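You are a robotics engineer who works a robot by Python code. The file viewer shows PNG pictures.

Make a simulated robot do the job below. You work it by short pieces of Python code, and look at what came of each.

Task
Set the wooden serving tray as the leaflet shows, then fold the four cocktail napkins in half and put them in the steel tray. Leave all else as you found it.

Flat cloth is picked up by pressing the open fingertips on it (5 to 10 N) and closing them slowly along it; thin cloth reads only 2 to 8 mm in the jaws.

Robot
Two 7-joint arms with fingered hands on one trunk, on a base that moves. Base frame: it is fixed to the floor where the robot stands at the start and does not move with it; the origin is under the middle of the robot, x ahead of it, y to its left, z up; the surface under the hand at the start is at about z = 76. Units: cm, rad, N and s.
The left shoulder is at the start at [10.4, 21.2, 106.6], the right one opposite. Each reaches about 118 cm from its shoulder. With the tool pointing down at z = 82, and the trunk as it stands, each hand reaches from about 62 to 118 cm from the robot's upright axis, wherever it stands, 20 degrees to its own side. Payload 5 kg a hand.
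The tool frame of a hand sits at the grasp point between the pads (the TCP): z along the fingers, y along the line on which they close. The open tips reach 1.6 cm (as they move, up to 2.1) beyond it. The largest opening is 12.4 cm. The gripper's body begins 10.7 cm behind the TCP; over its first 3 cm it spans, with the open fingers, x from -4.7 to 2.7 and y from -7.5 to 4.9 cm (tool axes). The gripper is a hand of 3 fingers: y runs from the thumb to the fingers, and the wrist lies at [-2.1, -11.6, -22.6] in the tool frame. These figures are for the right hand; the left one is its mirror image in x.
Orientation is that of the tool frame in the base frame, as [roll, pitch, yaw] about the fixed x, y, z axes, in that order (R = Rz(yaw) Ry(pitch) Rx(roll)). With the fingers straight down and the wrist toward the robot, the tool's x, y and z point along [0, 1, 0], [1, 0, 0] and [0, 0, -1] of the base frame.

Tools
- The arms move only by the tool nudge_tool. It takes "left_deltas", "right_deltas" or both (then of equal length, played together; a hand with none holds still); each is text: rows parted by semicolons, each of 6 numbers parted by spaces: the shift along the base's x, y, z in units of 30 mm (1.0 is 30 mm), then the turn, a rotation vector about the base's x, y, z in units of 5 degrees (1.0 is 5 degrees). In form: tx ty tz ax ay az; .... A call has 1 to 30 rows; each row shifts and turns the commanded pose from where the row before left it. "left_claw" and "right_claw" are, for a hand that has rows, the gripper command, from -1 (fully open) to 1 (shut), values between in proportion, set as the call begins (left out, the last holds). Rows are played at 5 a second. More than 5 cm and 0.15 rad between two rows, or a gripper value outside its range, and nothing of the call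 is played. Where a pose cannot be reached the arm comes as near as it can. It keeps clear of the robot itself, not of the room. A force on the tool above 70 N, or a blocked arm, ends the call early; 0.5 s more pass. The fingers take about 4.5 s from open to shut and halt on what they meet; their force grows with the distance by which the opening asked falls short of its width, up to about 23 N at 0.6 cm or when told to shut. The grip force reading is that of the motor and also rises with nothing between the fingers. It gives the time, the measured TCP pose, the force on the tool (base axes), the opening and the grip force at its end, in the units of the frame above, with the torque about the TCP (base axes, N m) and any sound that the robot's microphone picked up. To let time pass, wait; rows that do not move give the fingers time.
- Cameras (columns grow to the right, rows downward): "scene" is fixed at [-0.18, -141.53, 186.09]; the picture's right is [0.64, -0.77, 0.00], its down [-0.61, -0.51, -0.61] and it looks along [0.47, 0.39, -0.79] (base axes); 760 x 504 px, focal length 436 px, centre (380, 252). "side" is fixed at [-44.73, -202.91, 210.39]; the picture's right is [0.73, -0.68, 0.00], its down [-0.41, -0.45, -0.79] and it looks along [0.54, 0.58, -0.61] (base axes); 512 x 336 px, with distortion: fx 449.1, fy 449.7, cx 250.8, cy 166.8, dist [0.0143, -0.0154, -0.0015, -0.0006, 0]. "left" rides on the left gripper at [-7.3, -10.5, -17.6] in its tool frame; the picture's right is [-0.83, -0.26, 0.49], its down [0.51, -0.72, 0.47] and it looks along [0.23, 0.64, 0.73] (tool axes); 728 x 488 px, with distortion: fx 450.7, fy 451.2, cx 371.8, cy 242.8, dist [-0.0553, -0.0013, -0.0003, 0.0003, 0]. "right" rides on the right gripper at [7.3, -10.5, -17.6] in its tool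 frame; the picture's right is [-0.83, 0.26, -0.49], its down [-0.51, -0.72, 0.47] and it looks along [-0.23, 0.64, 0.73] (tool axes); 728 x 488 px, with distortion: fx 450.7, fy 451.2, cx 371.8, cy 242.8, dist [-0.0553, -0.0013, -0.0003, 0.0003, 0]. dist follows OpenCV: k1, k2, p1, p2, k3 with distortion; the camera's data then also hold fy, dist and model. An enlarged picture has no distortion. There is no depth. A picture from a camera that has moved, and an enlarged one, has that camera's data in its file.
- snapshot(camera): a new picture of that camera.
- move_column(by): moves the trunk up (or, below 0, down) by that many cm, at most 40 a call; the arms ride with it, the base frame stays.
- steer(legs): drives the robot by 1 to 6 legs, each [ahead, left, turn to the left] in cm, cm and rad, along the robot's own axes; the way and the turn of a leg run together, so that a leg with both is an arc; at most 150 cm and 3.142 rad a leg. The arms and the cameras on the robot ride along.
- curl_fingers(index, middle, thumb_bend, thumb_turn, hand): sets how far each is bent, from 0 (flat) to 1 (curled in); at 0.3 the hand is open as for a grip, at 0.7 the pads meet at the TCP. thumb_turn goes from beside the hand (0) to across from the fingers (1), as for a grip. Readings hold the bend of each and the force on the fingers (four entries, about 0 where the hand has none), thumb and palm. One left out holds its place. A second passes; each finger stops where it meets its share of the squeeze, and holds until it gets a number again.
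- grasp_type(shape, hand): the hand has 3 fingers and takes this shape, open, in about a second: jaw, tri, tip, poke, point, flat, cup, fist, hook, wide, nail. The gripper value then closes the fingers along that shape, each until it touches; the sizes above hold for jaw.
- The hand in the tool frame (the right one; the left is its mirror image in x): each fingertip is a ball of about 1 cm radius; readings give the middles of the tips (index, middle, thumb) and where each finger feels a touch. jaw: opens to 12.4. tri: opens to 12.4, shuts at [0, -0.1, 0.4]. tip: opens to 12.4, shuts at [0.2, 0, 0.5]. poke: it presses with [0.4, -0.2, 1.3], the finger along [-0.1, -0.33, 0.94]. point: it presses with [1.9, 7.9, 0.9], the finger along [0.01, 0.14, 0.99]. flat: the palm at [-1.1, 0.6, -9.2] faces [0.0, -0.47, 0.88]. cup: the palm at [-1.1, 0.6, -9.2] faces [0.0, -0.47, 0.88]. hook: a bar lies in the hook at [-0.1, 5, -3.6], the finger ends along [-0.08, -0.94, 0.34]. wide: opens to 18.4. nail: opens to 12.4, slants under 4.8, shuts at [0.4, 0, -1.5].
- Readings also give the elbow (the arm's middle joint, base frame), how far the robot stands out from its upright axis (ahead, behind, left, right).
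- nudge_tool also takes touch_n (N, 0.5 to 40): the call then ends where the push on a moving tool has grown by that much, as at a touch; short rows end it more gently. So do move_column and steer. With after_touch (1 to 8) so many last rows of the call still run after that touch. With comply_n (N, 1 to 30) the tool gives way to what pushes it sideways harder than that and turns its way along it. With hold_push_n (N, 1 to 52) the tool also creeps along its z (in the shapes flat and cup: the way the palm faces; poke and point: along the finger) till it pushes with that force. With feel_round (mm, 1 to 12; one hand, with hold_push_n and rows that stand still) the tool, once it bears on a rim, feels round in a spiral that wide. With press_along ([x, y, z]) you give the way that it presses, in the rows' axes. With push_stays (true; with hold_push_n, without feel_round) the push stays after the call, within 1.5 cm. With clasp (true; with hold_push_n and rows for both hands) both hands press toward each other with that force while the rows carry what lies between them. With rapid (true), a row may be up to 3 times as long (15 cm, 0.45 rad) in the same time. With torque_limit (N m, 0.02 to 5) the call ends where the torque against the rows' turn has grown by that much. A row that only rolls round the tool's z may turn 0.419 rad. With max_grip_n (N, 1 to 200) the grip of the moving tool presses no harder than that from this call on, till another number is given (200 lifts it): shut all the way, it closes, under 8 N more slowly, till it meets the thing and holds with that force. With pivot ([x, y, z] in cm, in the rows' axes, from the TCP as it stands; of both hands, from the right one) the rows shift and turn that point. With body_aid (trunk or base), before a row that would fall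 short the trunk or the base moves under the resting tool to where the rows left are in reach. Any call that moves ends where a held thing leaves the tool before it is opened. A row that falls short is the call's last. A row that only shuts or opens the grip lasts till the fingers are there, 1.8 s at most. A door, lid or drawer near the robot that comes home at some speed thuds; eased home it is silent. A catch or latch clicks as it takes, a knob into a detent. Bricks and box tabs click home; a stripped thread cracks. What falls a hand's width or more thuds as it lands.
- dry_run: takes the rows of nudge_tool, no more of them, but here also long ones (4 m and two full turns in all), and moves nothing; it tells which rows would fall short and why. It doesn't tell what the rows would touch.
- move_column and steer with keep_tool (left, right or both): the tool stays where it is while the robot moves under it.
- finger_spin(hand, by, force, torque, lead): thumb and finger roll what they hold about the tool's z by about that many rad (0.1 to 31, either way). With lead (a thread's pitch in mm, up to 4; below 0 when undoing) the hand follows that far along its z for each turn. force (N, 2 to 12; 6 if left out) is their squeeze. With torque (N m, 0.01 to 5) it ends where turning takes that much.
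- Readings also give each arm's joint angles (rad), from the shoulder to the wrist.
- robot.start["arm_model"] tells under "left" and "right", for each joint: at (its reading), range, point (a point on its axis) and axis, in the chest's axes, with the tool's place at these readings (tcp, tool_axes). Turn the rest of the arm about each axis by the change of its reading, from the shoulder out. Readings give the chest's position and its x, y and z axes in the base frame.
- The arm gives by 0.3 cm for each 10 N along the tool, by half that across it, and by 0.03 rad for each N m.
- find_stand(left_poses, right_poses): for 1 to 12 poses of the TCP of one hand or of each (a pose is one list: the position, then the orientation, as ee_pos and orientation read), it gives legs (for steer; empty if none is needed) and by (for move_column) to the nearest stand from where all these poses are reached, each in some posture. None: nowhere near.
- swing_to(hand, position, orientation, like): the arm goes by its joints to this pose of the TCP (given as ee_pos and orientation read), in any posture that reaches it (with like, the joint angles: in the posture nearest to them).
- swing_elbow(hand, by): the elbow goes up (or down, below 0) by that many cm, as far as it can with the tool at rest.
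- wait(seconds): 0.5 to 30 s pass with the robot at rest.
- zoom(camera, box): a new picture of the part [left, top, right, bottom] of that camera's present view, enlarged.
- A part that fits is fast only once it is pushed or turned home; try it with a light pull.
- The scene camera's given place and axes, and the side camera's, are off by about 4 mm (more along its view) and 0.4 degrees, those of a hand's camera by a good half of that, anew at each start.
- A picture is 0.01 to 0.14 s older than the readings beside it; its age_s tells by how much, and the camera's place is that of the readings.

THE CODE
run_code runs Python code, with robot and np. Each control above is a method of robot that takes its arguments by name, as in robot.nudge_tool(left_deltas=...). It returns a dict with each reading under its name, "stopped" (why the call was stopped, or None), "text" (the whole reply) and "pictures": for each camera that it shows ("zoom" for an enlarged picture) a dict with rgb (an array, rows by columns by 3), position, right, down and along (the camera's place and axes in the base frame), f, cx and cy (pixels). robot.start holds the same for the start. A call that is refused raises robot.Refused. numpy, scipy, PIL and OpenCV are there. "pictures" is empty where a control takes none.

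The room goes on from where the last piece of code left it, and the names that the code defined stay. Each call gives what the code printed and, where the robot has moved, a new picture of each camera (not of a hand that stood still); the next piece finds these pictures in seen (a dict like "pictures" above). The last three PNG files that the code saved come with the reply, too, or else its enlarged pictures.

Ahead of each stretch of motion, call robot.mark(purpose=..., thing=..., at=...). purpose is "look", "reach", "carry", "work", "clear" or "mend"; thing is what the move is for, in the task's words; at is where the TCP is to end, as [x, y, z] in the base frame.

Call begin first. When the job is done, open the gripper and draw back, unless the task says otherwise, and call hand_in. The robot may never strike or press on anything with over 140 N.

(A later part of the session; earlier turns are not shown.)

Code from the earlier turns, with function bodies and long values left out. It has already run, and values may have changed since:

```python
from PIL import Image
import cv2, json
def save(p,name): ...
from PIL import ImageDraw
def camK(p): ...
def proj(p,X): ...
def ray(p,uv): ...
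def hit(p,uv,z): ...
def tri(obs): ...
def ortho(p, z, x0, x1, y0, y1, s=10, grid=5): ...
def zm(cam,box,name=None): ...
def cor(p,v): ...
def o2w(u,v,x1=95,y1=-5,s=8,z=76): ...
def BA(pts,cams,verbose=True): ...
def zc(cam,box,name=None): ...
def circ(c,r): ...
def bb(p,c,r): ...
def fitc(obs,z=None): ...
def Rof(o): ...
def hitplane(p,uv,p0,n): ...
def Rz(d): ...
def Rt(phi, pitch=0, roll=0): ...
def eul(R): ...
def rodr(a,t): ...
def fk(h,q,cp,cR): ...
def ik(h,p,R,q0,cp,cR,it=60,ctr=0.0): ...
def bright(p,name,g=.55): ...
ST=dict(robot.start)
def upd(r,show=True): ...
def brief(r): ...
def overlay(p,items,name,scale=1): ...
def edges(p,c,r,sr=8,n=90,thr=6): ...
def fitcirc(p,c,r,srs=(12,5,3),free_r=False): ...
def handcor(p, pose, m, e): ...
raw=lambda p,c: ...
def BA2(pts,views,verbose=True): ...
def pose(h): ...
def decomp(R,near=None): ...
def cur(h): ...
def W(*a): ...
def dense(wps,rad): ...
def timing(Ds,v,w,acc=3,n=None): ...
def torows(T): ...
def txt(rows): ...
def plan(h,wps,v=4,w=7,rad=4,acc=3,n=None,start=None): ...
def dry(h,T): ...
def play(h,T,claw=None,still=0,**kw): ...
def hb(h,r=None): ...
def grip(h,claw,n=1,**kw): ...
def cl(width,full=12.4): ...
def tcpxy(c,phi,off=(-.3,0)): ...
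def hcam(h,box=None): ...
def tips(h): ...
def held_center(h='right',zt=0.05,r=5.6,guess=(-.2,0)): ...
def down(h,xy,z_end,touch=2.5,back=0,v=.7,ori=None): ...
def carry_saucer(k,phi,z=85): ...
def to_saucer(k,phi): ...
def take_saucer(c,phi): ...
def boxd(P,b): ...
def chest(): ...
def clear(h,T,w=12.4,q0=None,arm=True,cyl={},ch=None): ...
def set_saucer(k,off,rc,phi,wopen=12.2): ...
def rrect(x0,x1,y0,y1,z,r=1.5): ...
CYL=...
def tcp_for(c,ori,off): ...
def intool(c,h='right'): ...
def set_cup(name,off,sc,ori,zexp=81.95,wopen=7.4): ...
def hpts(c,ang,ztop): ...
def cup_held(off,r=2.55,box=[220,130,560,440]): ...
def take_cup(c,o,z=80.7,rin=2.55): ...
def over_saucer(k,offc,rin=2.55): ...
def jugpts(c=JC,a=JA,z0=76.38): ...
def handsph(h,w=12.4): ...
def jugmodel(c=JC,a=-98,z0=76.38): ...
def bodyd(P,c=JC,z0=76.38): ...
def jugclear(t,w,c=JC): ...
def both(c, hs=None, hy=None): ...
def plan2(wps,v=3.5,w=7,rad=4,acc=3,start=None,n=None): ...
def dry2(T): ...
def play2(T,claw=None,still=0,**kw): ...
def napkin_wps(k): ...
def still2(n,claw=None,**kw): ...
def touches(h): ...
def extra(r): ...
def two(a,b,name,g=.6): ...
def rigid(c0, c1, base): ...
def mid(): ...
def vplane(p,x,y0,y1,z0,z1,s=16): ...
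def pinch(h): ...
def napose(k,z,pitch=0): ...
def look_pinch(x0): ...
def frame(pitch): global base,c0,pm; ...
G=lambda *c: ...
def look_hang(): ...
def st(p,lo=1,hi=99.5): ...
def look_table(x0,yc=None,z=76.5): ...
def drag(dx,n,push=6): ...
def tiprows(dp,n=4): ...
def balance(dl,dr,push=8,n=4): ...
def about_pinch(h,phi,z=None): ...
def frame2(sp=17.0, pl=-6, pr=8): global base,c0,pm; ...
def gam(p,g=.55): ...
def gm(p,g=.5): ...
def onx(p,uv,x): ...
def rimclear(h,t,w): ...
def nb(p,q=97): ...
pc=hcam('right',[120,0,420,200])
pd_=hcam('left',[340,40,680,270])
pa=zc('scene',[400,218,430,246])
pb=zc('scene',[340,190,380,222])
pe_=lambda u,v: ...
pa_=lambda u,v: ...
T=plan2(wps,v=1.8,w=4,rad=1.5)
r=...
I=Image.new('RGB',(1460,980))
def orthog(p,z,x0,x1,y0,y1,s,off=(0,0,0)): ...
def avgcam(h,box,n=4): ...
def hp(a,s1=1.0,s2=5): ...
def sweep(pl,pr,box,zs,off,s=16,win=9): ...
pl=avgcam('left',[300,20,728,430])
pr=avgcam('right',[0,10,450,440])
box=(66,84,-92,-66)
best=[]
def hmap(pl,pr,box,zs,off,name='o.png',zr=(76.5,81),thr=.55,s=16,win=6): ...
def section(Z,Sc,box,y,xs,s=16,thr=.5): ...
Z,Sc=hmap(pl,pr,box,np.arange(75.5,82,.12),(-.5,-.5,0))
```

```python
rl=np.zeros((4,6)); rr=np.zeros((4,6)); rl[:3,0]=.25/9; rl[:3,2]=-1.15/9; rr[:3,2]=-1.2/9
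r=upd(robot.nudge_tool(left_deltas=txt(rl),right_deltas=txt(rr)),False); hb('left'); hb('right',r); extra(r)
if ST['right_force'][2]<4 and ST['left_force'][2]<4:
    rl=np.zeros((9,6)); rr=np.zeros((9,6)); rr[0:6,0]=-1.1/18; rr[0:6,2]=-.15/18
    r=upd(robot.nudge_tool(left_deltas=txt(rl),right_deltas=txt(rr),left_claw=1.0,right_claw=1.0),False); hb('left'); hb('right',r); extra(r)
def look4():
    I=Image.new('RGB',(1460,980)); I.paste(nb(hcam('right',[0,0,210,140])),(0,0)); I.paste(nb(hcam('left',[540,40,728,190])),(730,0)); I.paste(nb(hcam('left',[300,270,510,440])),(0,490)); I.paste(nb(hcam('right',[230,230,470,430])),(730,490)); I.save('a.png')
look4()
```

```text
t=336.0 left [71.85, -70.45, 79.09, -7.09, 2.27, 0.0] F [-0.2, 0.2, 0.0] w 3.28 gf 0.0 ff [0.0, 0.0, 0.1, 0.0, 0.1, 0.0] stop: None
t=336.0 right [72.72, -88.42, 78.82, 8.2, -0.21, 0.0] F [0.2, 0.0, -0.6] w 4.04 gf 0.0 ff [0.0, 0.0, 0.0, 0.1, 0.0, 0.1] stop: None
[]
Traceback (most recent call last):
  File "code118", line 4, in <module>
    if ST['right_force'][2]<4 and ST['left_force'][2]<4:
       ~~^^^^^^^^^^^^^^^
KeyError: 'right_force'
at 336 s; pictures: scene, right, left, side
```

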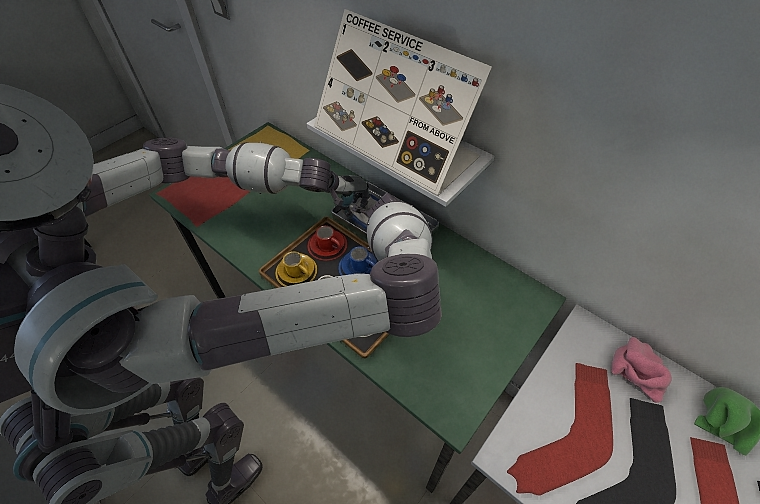

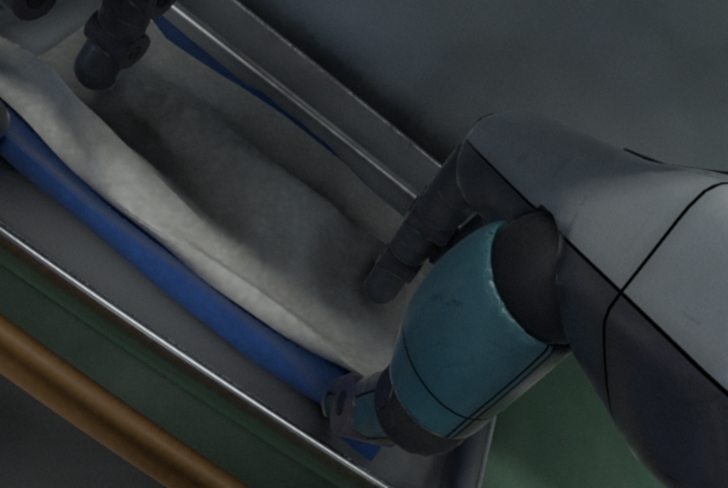

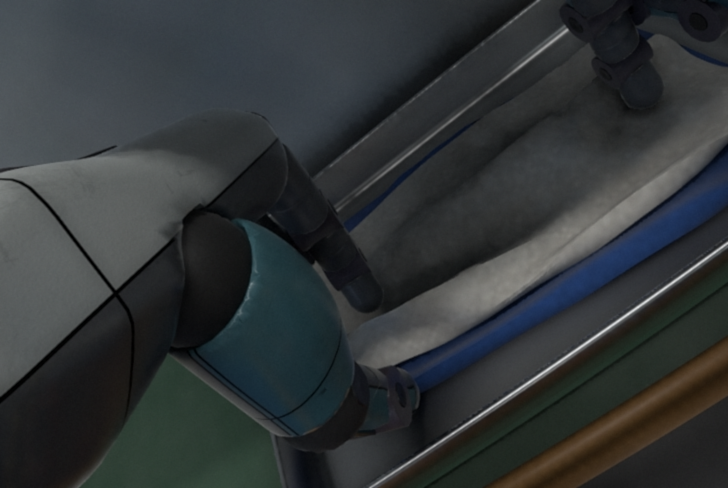

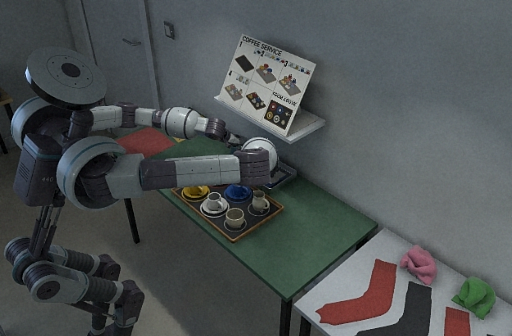

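```python
def look4():
    I=Image.new('RGB',(1460,980)); I.paste(nb(hcam('right',[0,0,210,140])),(0,0)); I.paste(nb(hcam('left',[540,40,728,190])),(730,0)); I.paste(nb(hcam('left',[300,270,510,440])),(0,490)); I.paste(nb(hcam('right',[230,230,470,430])),(730,490)); I.save('a.png')
rl=np.zeros((9,6)); rr=np.zeros((9,6)); rr[0:6,0]=-1.1/18; rr[0:6,2]=-.3/18
r=upd(robot.nudge_tool(left_deltas=txt(rl),right_deltas=txt(rr),left_claw=1.0,right_claw=1.0),False); hb('left'); hb('right',r); extra(r)
look4()
```

```text
t=338.3 left [71.84, -70.46, 79.12, -7.09, 2.27, 0.0] F [-0.2, 0.1, 0.2] w 0.0 gf 23.2 ff [0.0, 0.0, 0.0, 0.0, 0.0, 0.0] stop: None
t=338.3 right [71.59, -88.4, 78.52, 8.2, -0.21, 0.0] F [0.5, 0.2, 0.6] w 0.0 gf 23.6 ff [0.0, 0.1, 0.0, 0.1, 0.0, 0.0] stop: None
['left_mean force: [-0.12, 0.23, 0.14]', 'right_mean force: [0.37, -0.11, 0.84]']
at 338 s; pictures: scene, right, left, side, a.png
```

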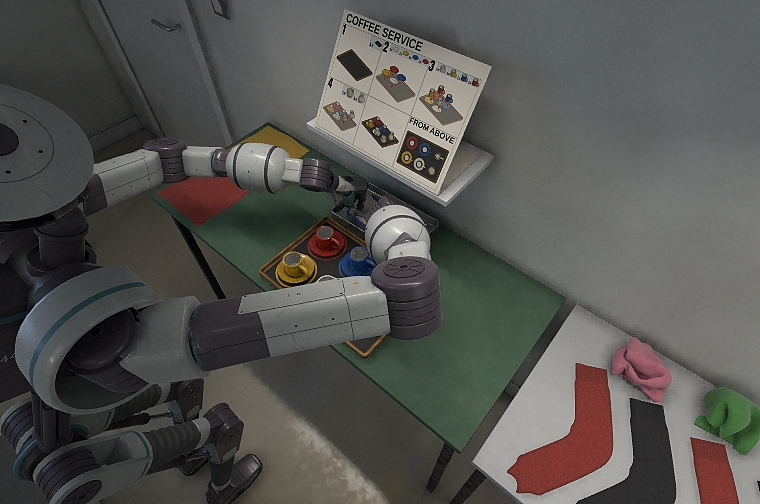

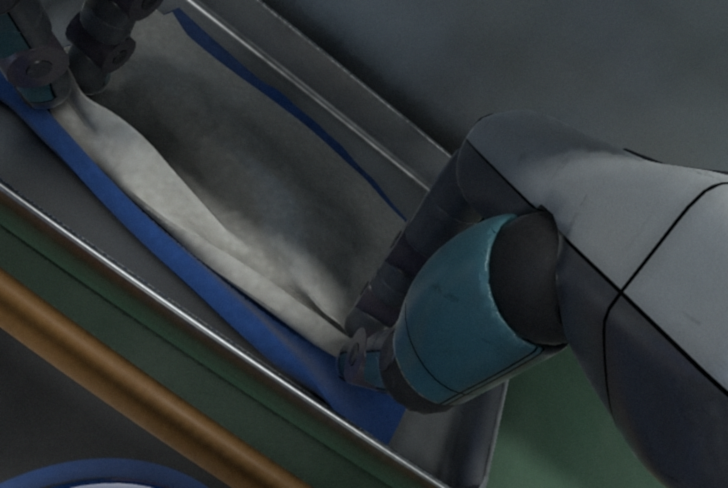

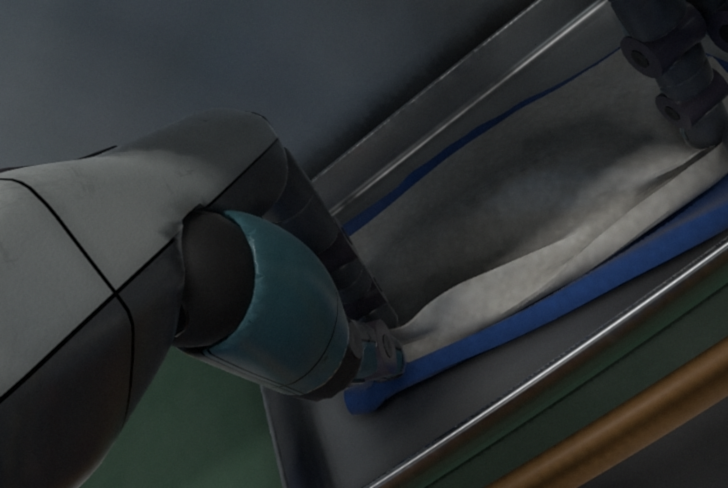

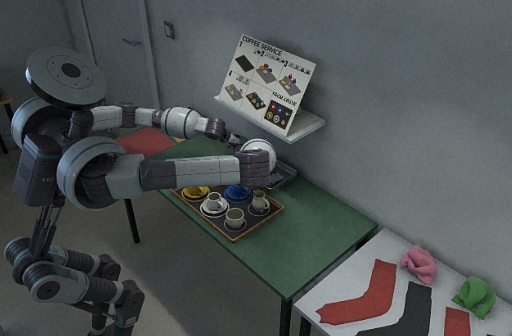

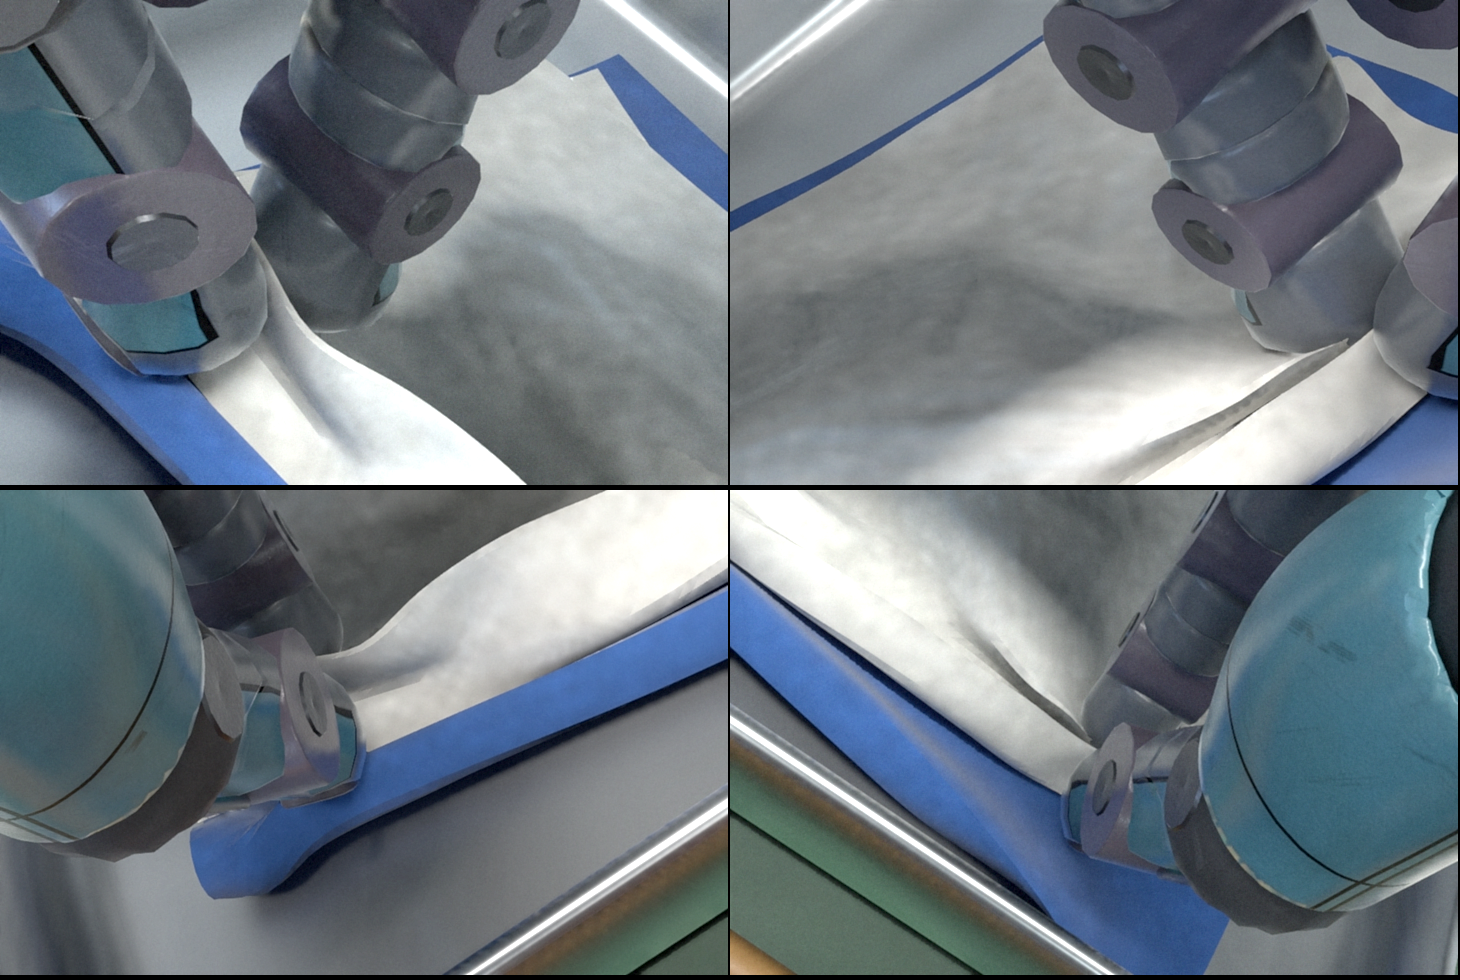

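```python
print(ST['left_fingertips'],ST['right_fingertips'])
L0=cur('left'); R0=cur('right')
wps=[{'left':L0+[.8,0,2.3,0,5,0],'right':R0+[1.0,0,2.9,0,7.5,0]}]
T=plan2(wps,v=1.0,w=3,rad=1)
r=play2(T)
look4()
```

```text
[[-0.3, 0.86, 0.64], [1.17, -0.5, -6.03], [-0.04, -0.8, 0.46]] [[0.37, 0.48, 0.52], [-1.22, -0.51, -6.06], [0.03, -1.29, 0.42]]
t=339.9 left [72.67, -70.51, 81.36, -7.12, 7.08, 0.23] F [0.0, 0.4, 0.1] w 0.0 gf 22.8 ff [0.0, 0.1, 0.0, 0.1, 0.0, 0.1] stop: None
t=339.9 right [72.61, -88.43, 81.4, 8.29, 7.37, -0.23] F [1.0, 0.1, -0.7] w 0.0 gf 22.7 ff [0.1, 0.1, 0.0, 0.0, 0.0, 0.0] stop: None
at 340 s; pictures: scene, right, left, side, a.png
```

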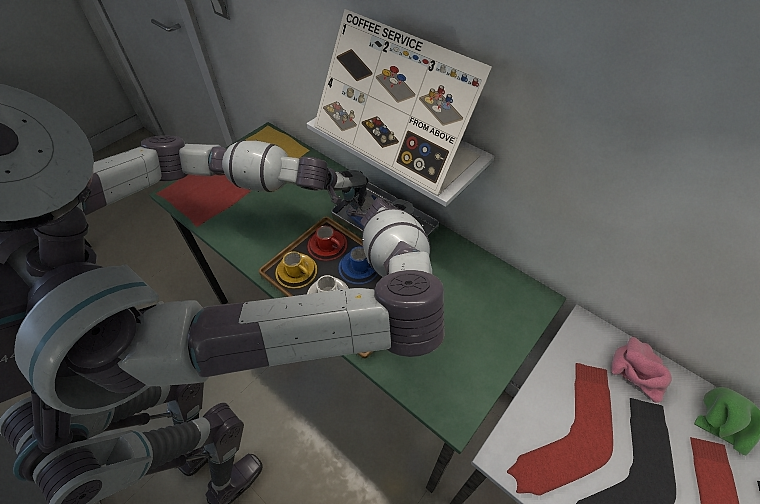

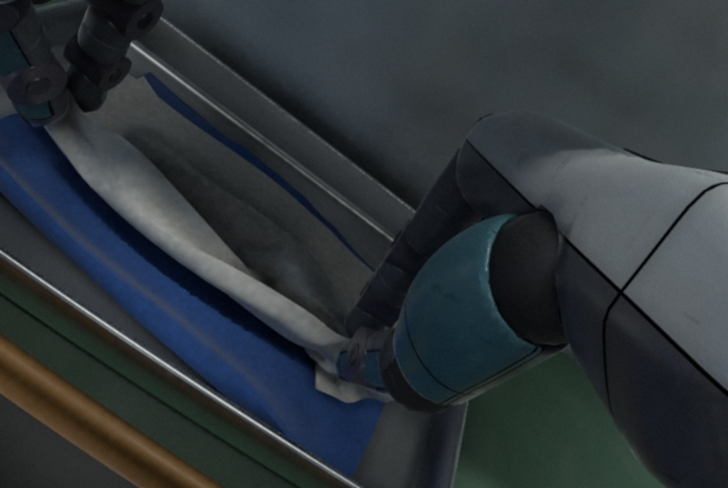

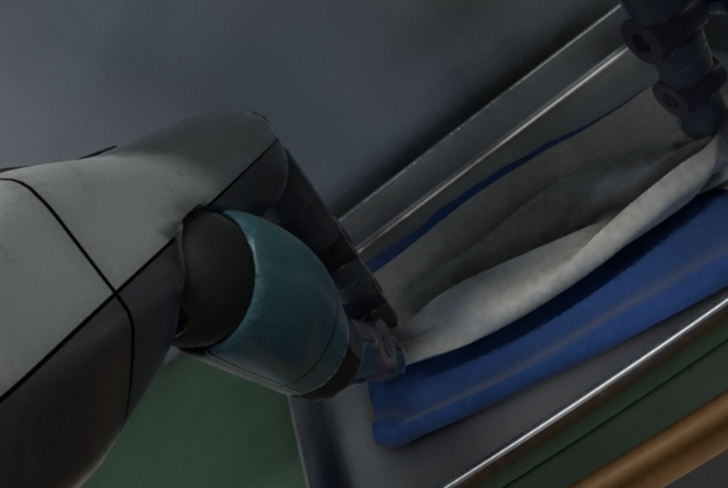

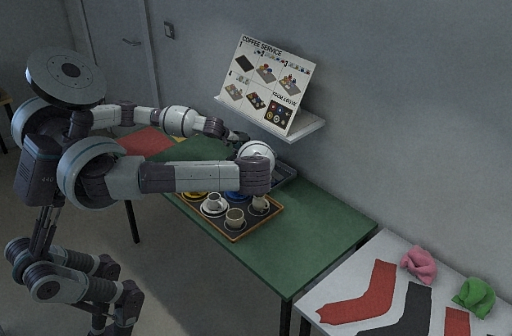

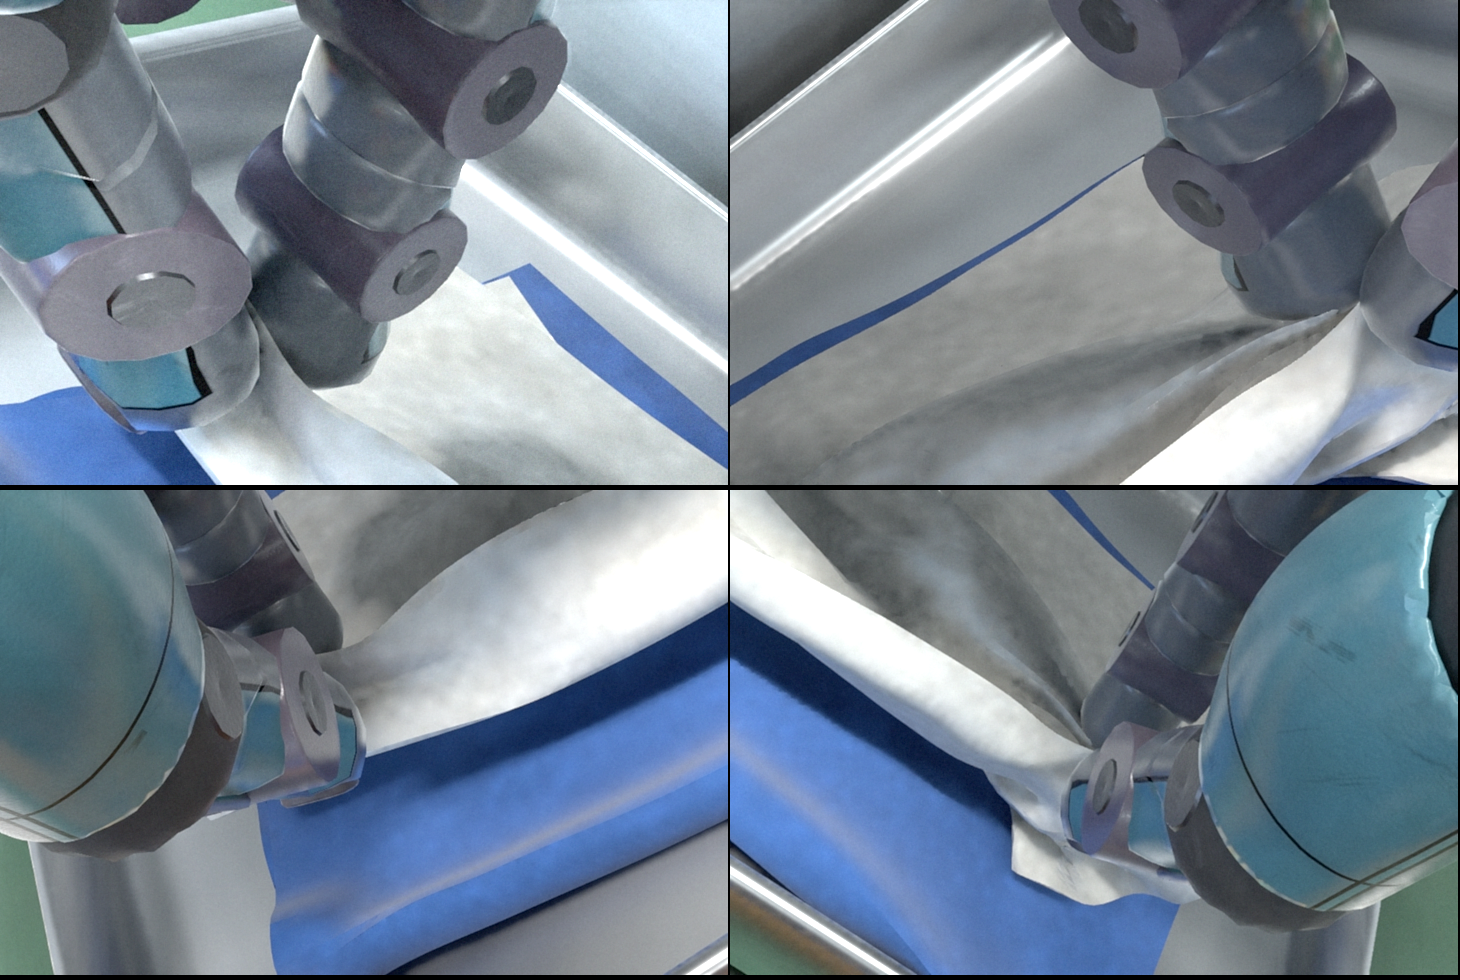

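```python
print(pinch('left'),pinch('right'))
frame2(17.7,-7,8)
wps=[G(76,-79.6,84.8,0,22),G(80.5,-79.6,89.5,0,38),G(82.2,-79.6,91.8,0,42)]
T=plan2(wps,v=1.4,w=4,rad=2)
print(len(T['left']),dry2(T)); print(clear('right',T['right'],1.0,cyl=CYL),clear('left',T['left'],1.0,cyl=CYL))
```

```text
[ 72.74610373 -70.68859432  80.81721801] [ 72.24371653 -88.28318654  80.88114816]
14 every row is in reach
left fingertips at the last pose, as now bent (base frame): [[82.9, -71.0, 92.4], [77.0, -69.4, 97.5], [81.5, -70.5, 91.3]]
right fingertips at the last pose, as now bent (base frame): [[82.9, -88.1, 92.3], [77.4, -89.8, 97.7], [81.5, -88.8, 91.2]]
{'shelf': (3.6, 0, 16), 'leaflet': (5.6, 0, 16), 'wall': (1.1, 13, 9), 'jmargin': 0.59, 'ikerr': 0.0} {'shelf': (3.6, 0, 16), 'leaflet': (5.6, 0, 16), 'wall': (1.5, 13, 9), 'br1': (4.2, 13, 14), 'jmargin': 0.79, 'ikerr': 0.0}
at 344 s; pictures: scene, side
```

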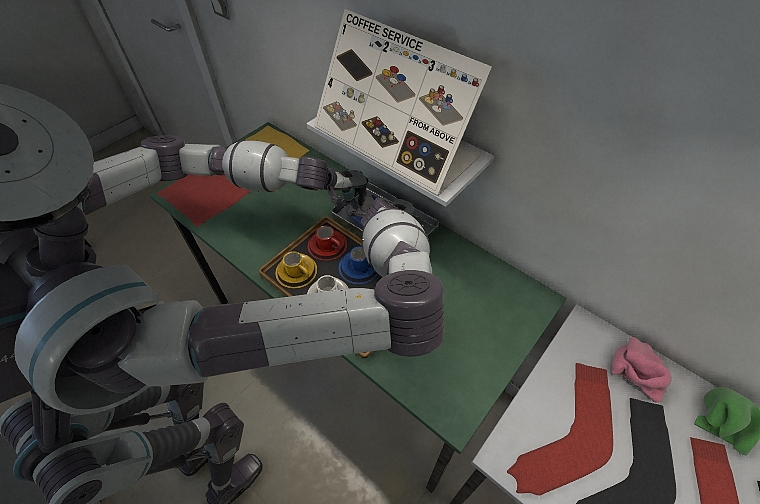

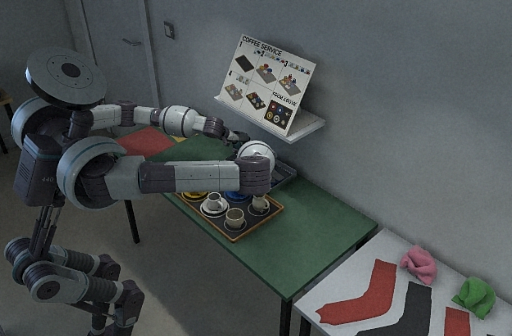

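```python
robot.mark(purpose='mend',thing='white napkin',at=[82.2,-79.6,91.8])
r=play2(T,still=1)
def lookends():
    global pa,pb,pc,pd_
    pa=zc('scene',[350,158,410,198]); pb=zc('scene',[385,193,445,233]); pc=hcam('right',[150,320,420,488]); pd_=hcam('left',[330,330,600,488])
    I=Image.new('RGB',(1520,1000)); I.paste(gm(pa),(0,0)); I.paste(gm(pb),(760,0)); I.paste(gm(pd_),(0,505)); I.paste(gm(pc),(760,505)); I.save('b.png')
look_hang(); lookends()
```

```text
t=347.2 left [81.79, -70.58, 92.24, -9.32, 41.46, 6.2] F [0.0, 0.3, -0.1] w 0.0 gf 22.6 ff [0.0, 0.0, 0.0, 0.0, 0.0, 0.0] stop: None
t=347.2 right [82.18, -88.58, 92.34, 10.7, 41.71, -6.84] F [2.4, 2.0, -0.7] w 0.0 gf 23.6 ff [0.1, 0.1, 0.1, 0.0, 0.0, 0.0] stop: None
at 348 s; pictures: scene, right, left, side, a.png, b.png
```

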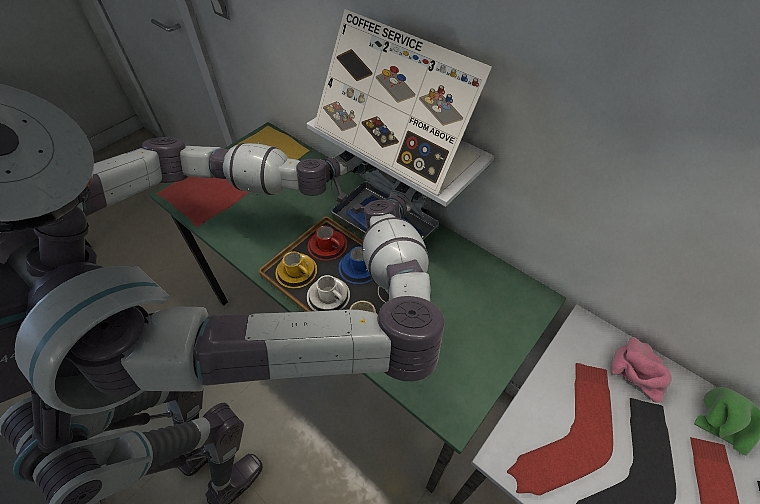

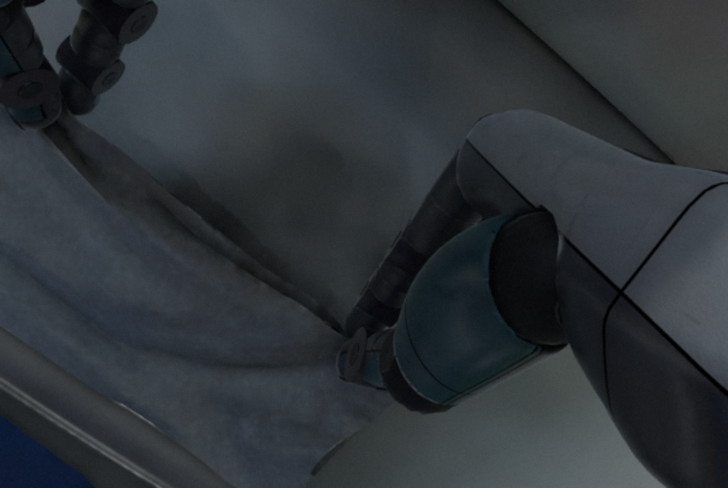

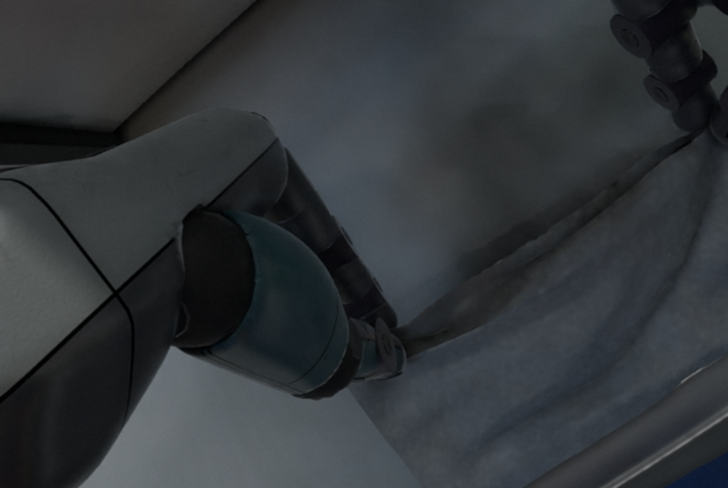

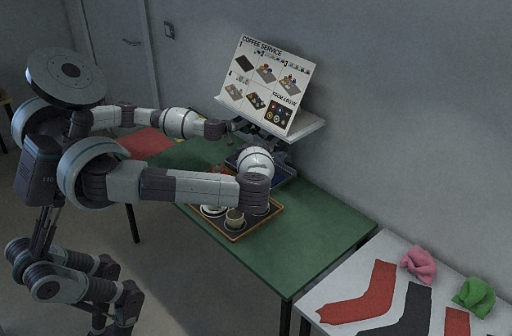

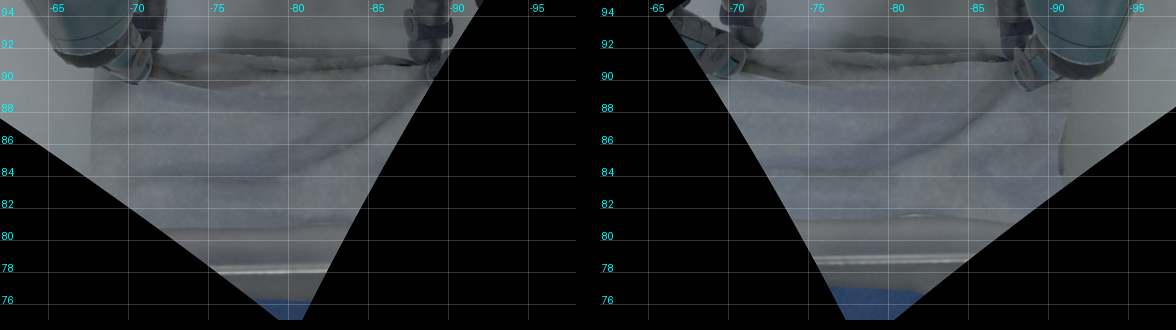

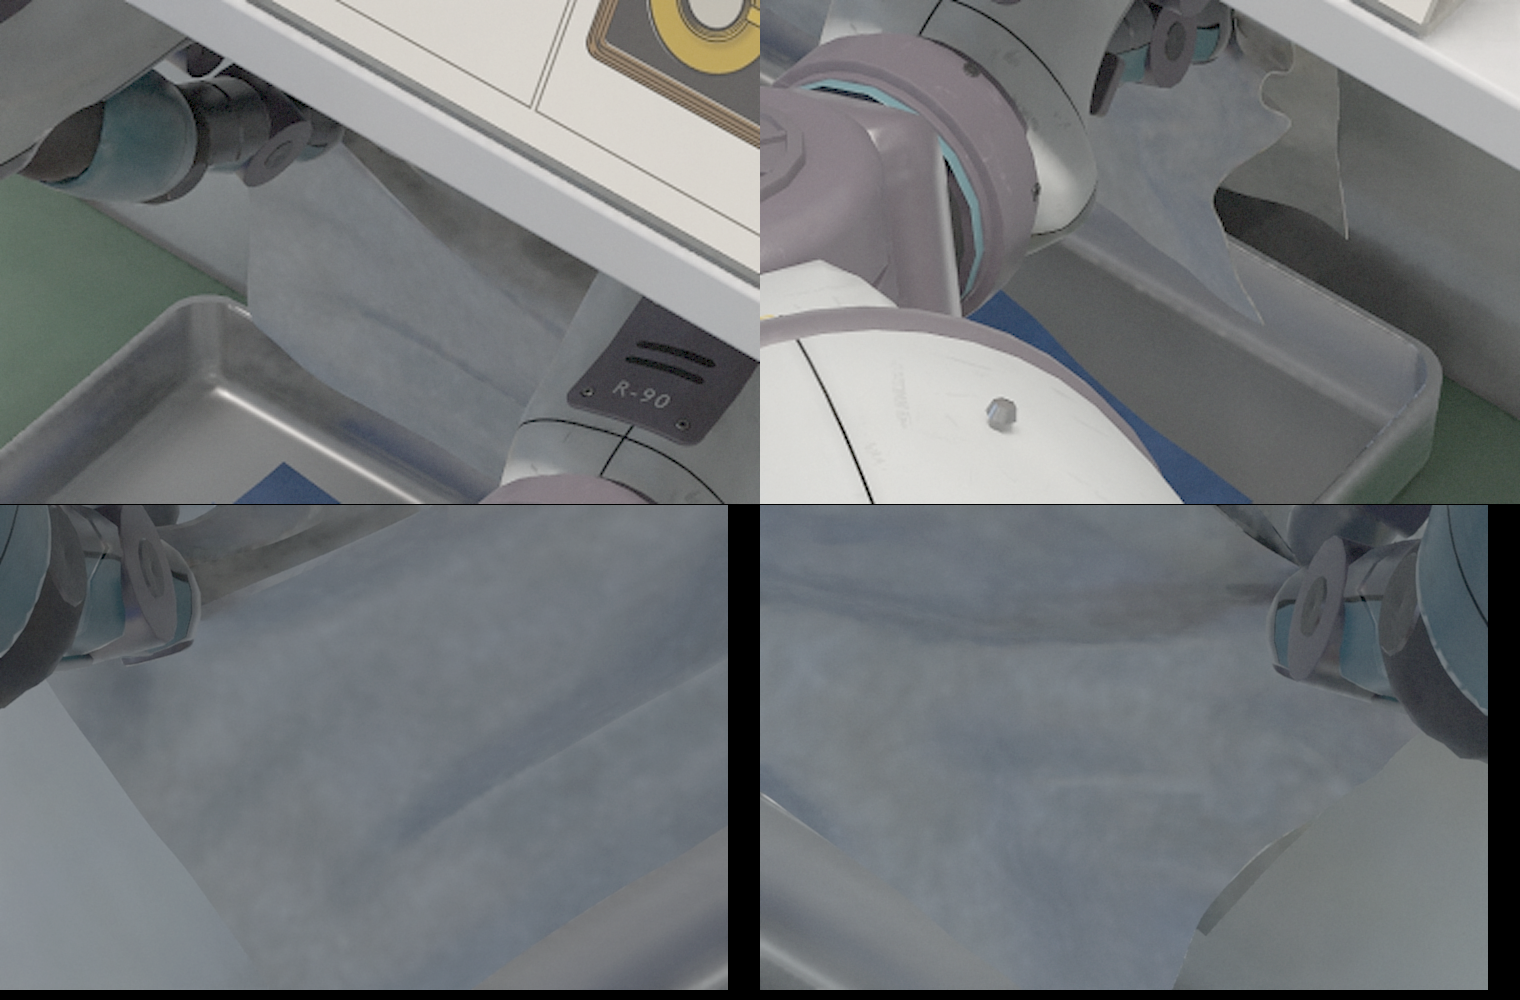

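```python
print('far R',tri([(pb,(1348-760,238)),(pc,(1207-760,936-505))]))
pe=zc('side',[235,125,305,180])
for x in(80,81,82,83): print(x,onx(pb,(1263-760,324),x),onx(pa,(250,313),x),onx(pa,(305,372),x))
print(pinch('left'),pinch('right'))
gm(pe,.5).resize((1280,840),Image.BICUBIC).save('a.png')
```

```text
far R (array([ 84.48898949, -91.72747075,  82.76601546]), [array([ 0.5, -3.9]), array([-0.6,  5.1])])
80 [ 80.  -92.2  83.5] [ 80.  -69.2  85.1] [ 80.  -71.1  84.1]
81 [ 81.  -91.6  82.2] [ 81.  -68.3  83.9] [ 81.  -70.2  82.9]
82 [ 82. -91.  81.] [ 82.  -67.4  82.6] [ 82.  -69.4  81.6]
83 [ 83.  -90.4  79.7] [ 83.  -66.5  81.3] [ 83.  -68.5  80.3]
[ 82.22340223 -70.7745557   91.85625453] [ 82.17713277 -88.43540164  91.70438369]
at 348 s; pictures: a.png
```

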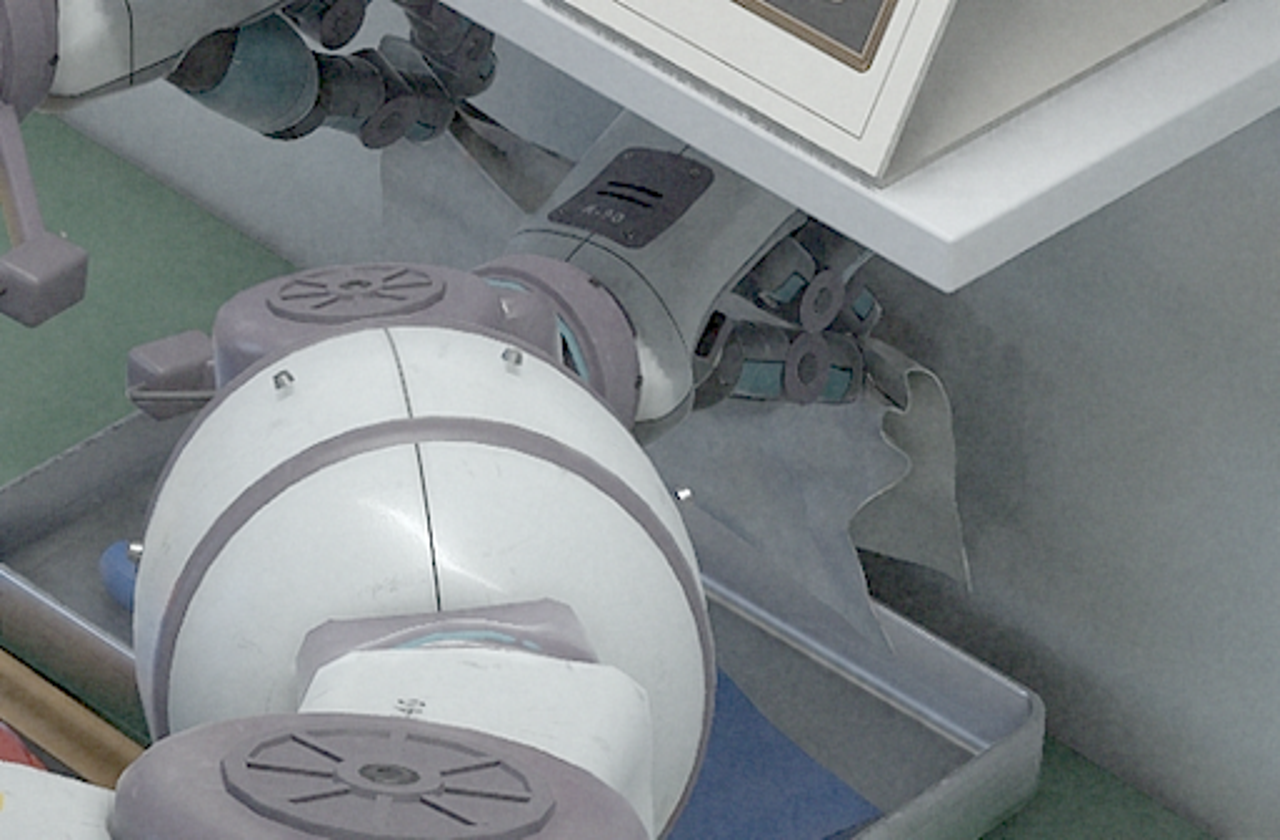

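```python
print('near R',tri([(pb,(1263-760,324)),(pe,(893/2.5,657/2.5))]))
print('far R',tri([(pb,(1348-760,238)),(pe,(970/2.5,593/2.5))]))
```

```text
near R (array([ 82.15531122, -90.84605553,  80.63579336]), [array([-2.5,  1.5]), array([ 1. , -0.6])])
far R (array([ 84.90837315, -91.4313311 ,  82.02784142]), [array([-1.9,  1.1]), array([ 0.8, -0.5])])
at 348 s; pictures: none, as the robot has not moved
```

```python
wps=[G(81.1,-79.6,88.7,0,38),G(78.7,-79.6,86.8,0,32),G(74.8,-79.6,83.4,0.3,20),G(71.3,-79.6,79.7,1,5)]
T=plan2(wps,v=1.2,w=3,rad=2)
print(len(T['left']),clear('right',T['right'],1.0,cyl=CYL),clear('left',T['left'],1.0,cyl=CYL),[rimclear(h,T[h][-1],1) for h in T],[rimclear(h,T[h][-1],3) for h in T])
robot.mark(purpose='carry',thing='white napkin',at=[71.3,-79.6,79.7])
r=play2(T)
look_table(58,-80,z=77.2)
```

```text
18 {'shelf': (3.9, 17, 16), 'wall': (1.2, 0, 9), 'jmargin': 0.74, 'ikerr': 0.0} {'shelf': (4.3, 0, 16), 'wall': (1.5, 0, 9), 'br1': (4.1, 0, 14), 'rcup': (5.7, 17, 4), 'jmargin': 0.71, 'ikerr': 0.0} [(np.float64(1.2), 3, np.float64(6.8)), (np.float64(1.5), 3, np.float64(6.5))] [(np.float64(0.9), 3, np.float64(6.9)), (np.float64(1.1), 3, np.float64(6.5))]
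t=351.4 left [71.17, -70.55, 80.22, -5.89, 5.3, 0.63] F [-0.2, 0.2, 0.0] w 0.0 gf 22.9 ff [0.0, 0.0, 0.1, 0.0, 0.0, 0.0] stop: None
t=351.4 right [71.83, -88.56, 80.34, 8.9, 4.9, -0.81] F [0.5, 0.5, -0.7] w 0.0 gf 22.7 ff [0.0, 0.1, 0.1, 0.0, 0.0, 0.1] stop: None
at 351 s; pictures: scene, right, left, side, c.png
```

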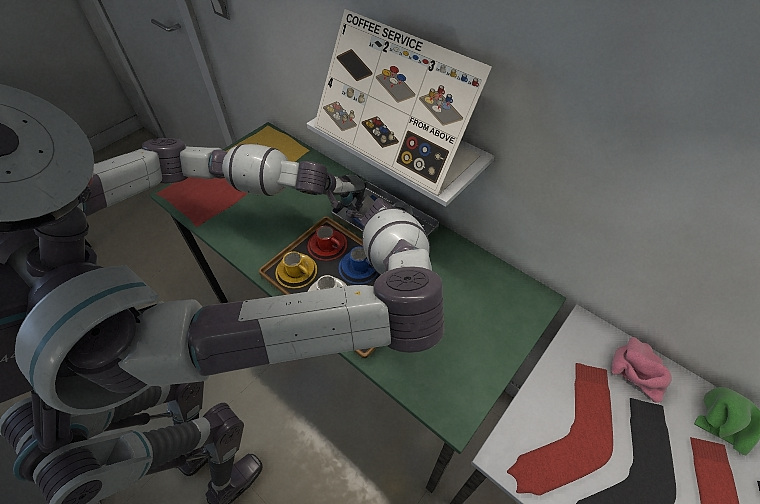

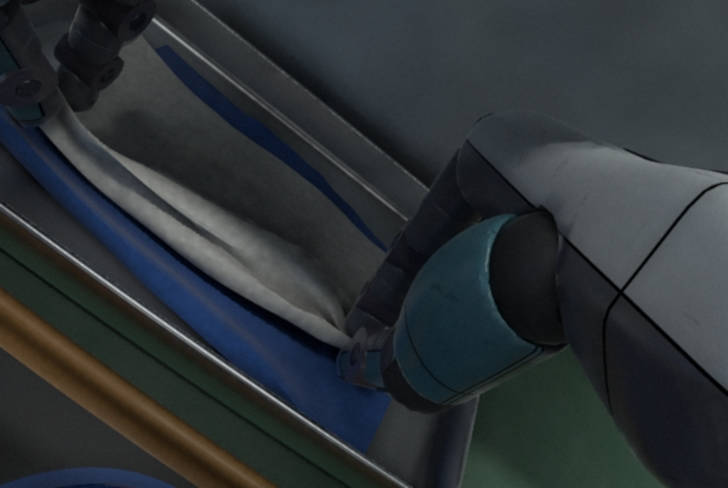

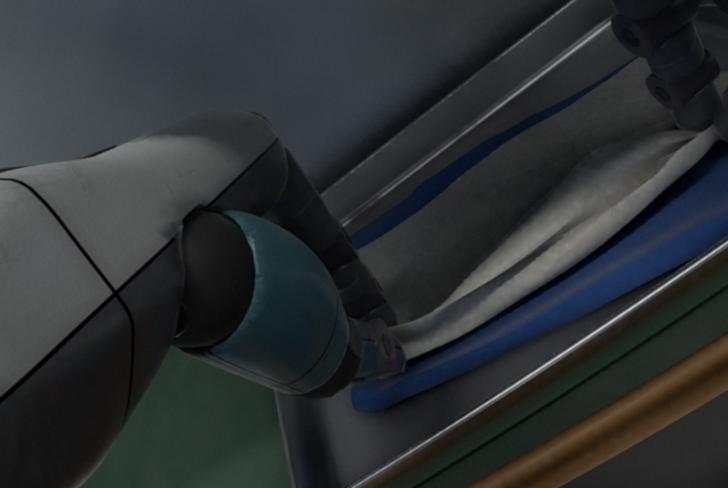

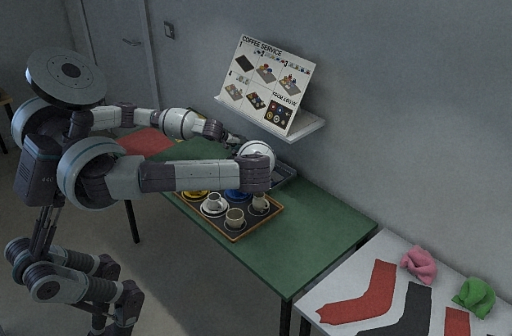

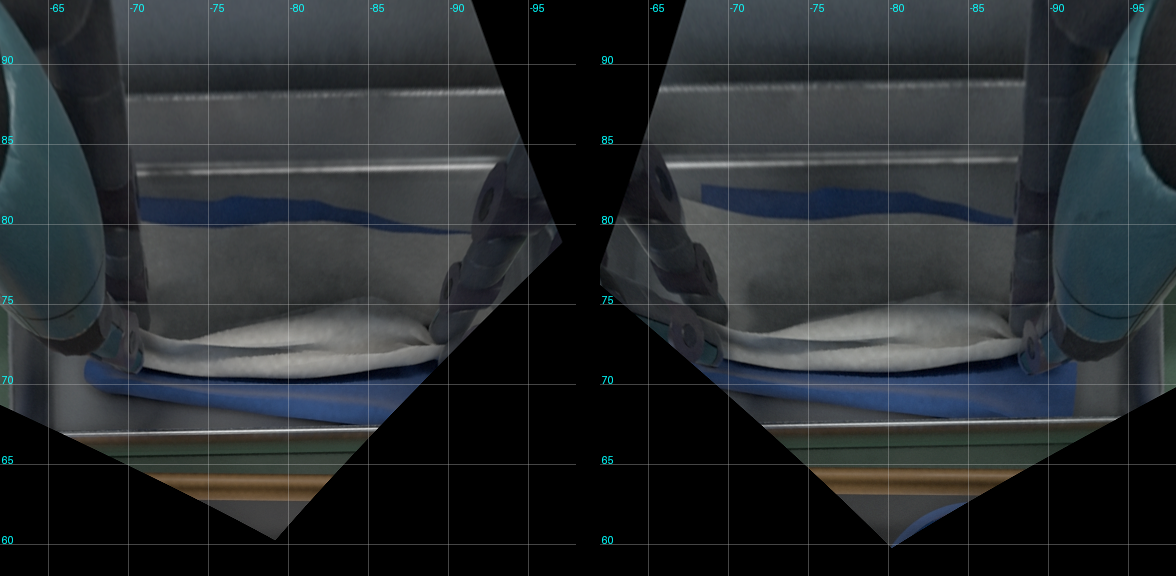

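```python
robot.mark(purpose='clear',thing='white napkin',at=[71,-79,85.5])
rl=np.zeros((6,6)); rr=np.zeros((6,6)); rl[0:3,2]=-.3/9; rr[0:3,2]=-.3/9
r=upd(robot.nudge_tool(left_deltas=txt(rl),right_deltas=txt(rr),left_claw=cl(3.3),right_claw=cl(3.3)),False); hb('left'); hb('right',r)
wps=[both((71.6,-79.6,82,0,9),9.2,7),both((71,-79,85.5,0,21),9.5,7)]
T=plan2(wps,v=2,w=4,rad=2)
r=play2(T)
def looktray():
    global pa,pb,pe
    look_table(58,-80,z=77.4)
    pa=zc('scene',[340,188,388,220]); pb=zc('scene',[392,214,440,246]); pe=zc('side',[264,166,298,189])
    I=Image.new('RGB',(1520,1010)); I.paste(gm(pa,.6),(0,0)); I.paste(gm(pb,.6),(760,0)); I.paste(nb(hcam('left',[280,150,728,450])),(0,505)); I.paste(gm(pe,.6).resize((768,504),Image.BICUBIC),(752,505)); I.save('a.png')
looktray()
```

```text
t=352.6 left [71.16, -70.59, 80.01, -5.89, 5.3, 0.63] F [-0.1, 0.3, -0.1] w 3.52 gf 0.0 ff [0.0, 0.1, 0.1, 0.1, 0.0, 0.0] stop: None
t=352.6 right [71.81, -88.55, 80.0, 8.9, 4.79, -0.8] F [0.8, 0.6, -0.9] w 3.4 gf 0.1 ff [0.0, 0.0, 0.0, 0.0, 0.0, 0.0] stop: None
t=354.5 left [70.92, -69.49, 85.38, -7.66, 20.81, 2.57] F [0.0, 0.3, -0.3] w 3.52 gf 0.0 ff [0.1, 0.1, 0.1, 0.1, 0.0, 0.0] stop: None
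t=354.5 right [71.05, -88.46, 85.43, 7.52, 20.81, -2.57] F [1.4, 1.0, -0.7] w 3.4 gf 0.1 ff [0.0, 0.0, 0.0, 0.1, 0.0, 0.0] stop: None
at 354 s; pictures: scene, right, left, side, c.png, a.png
```

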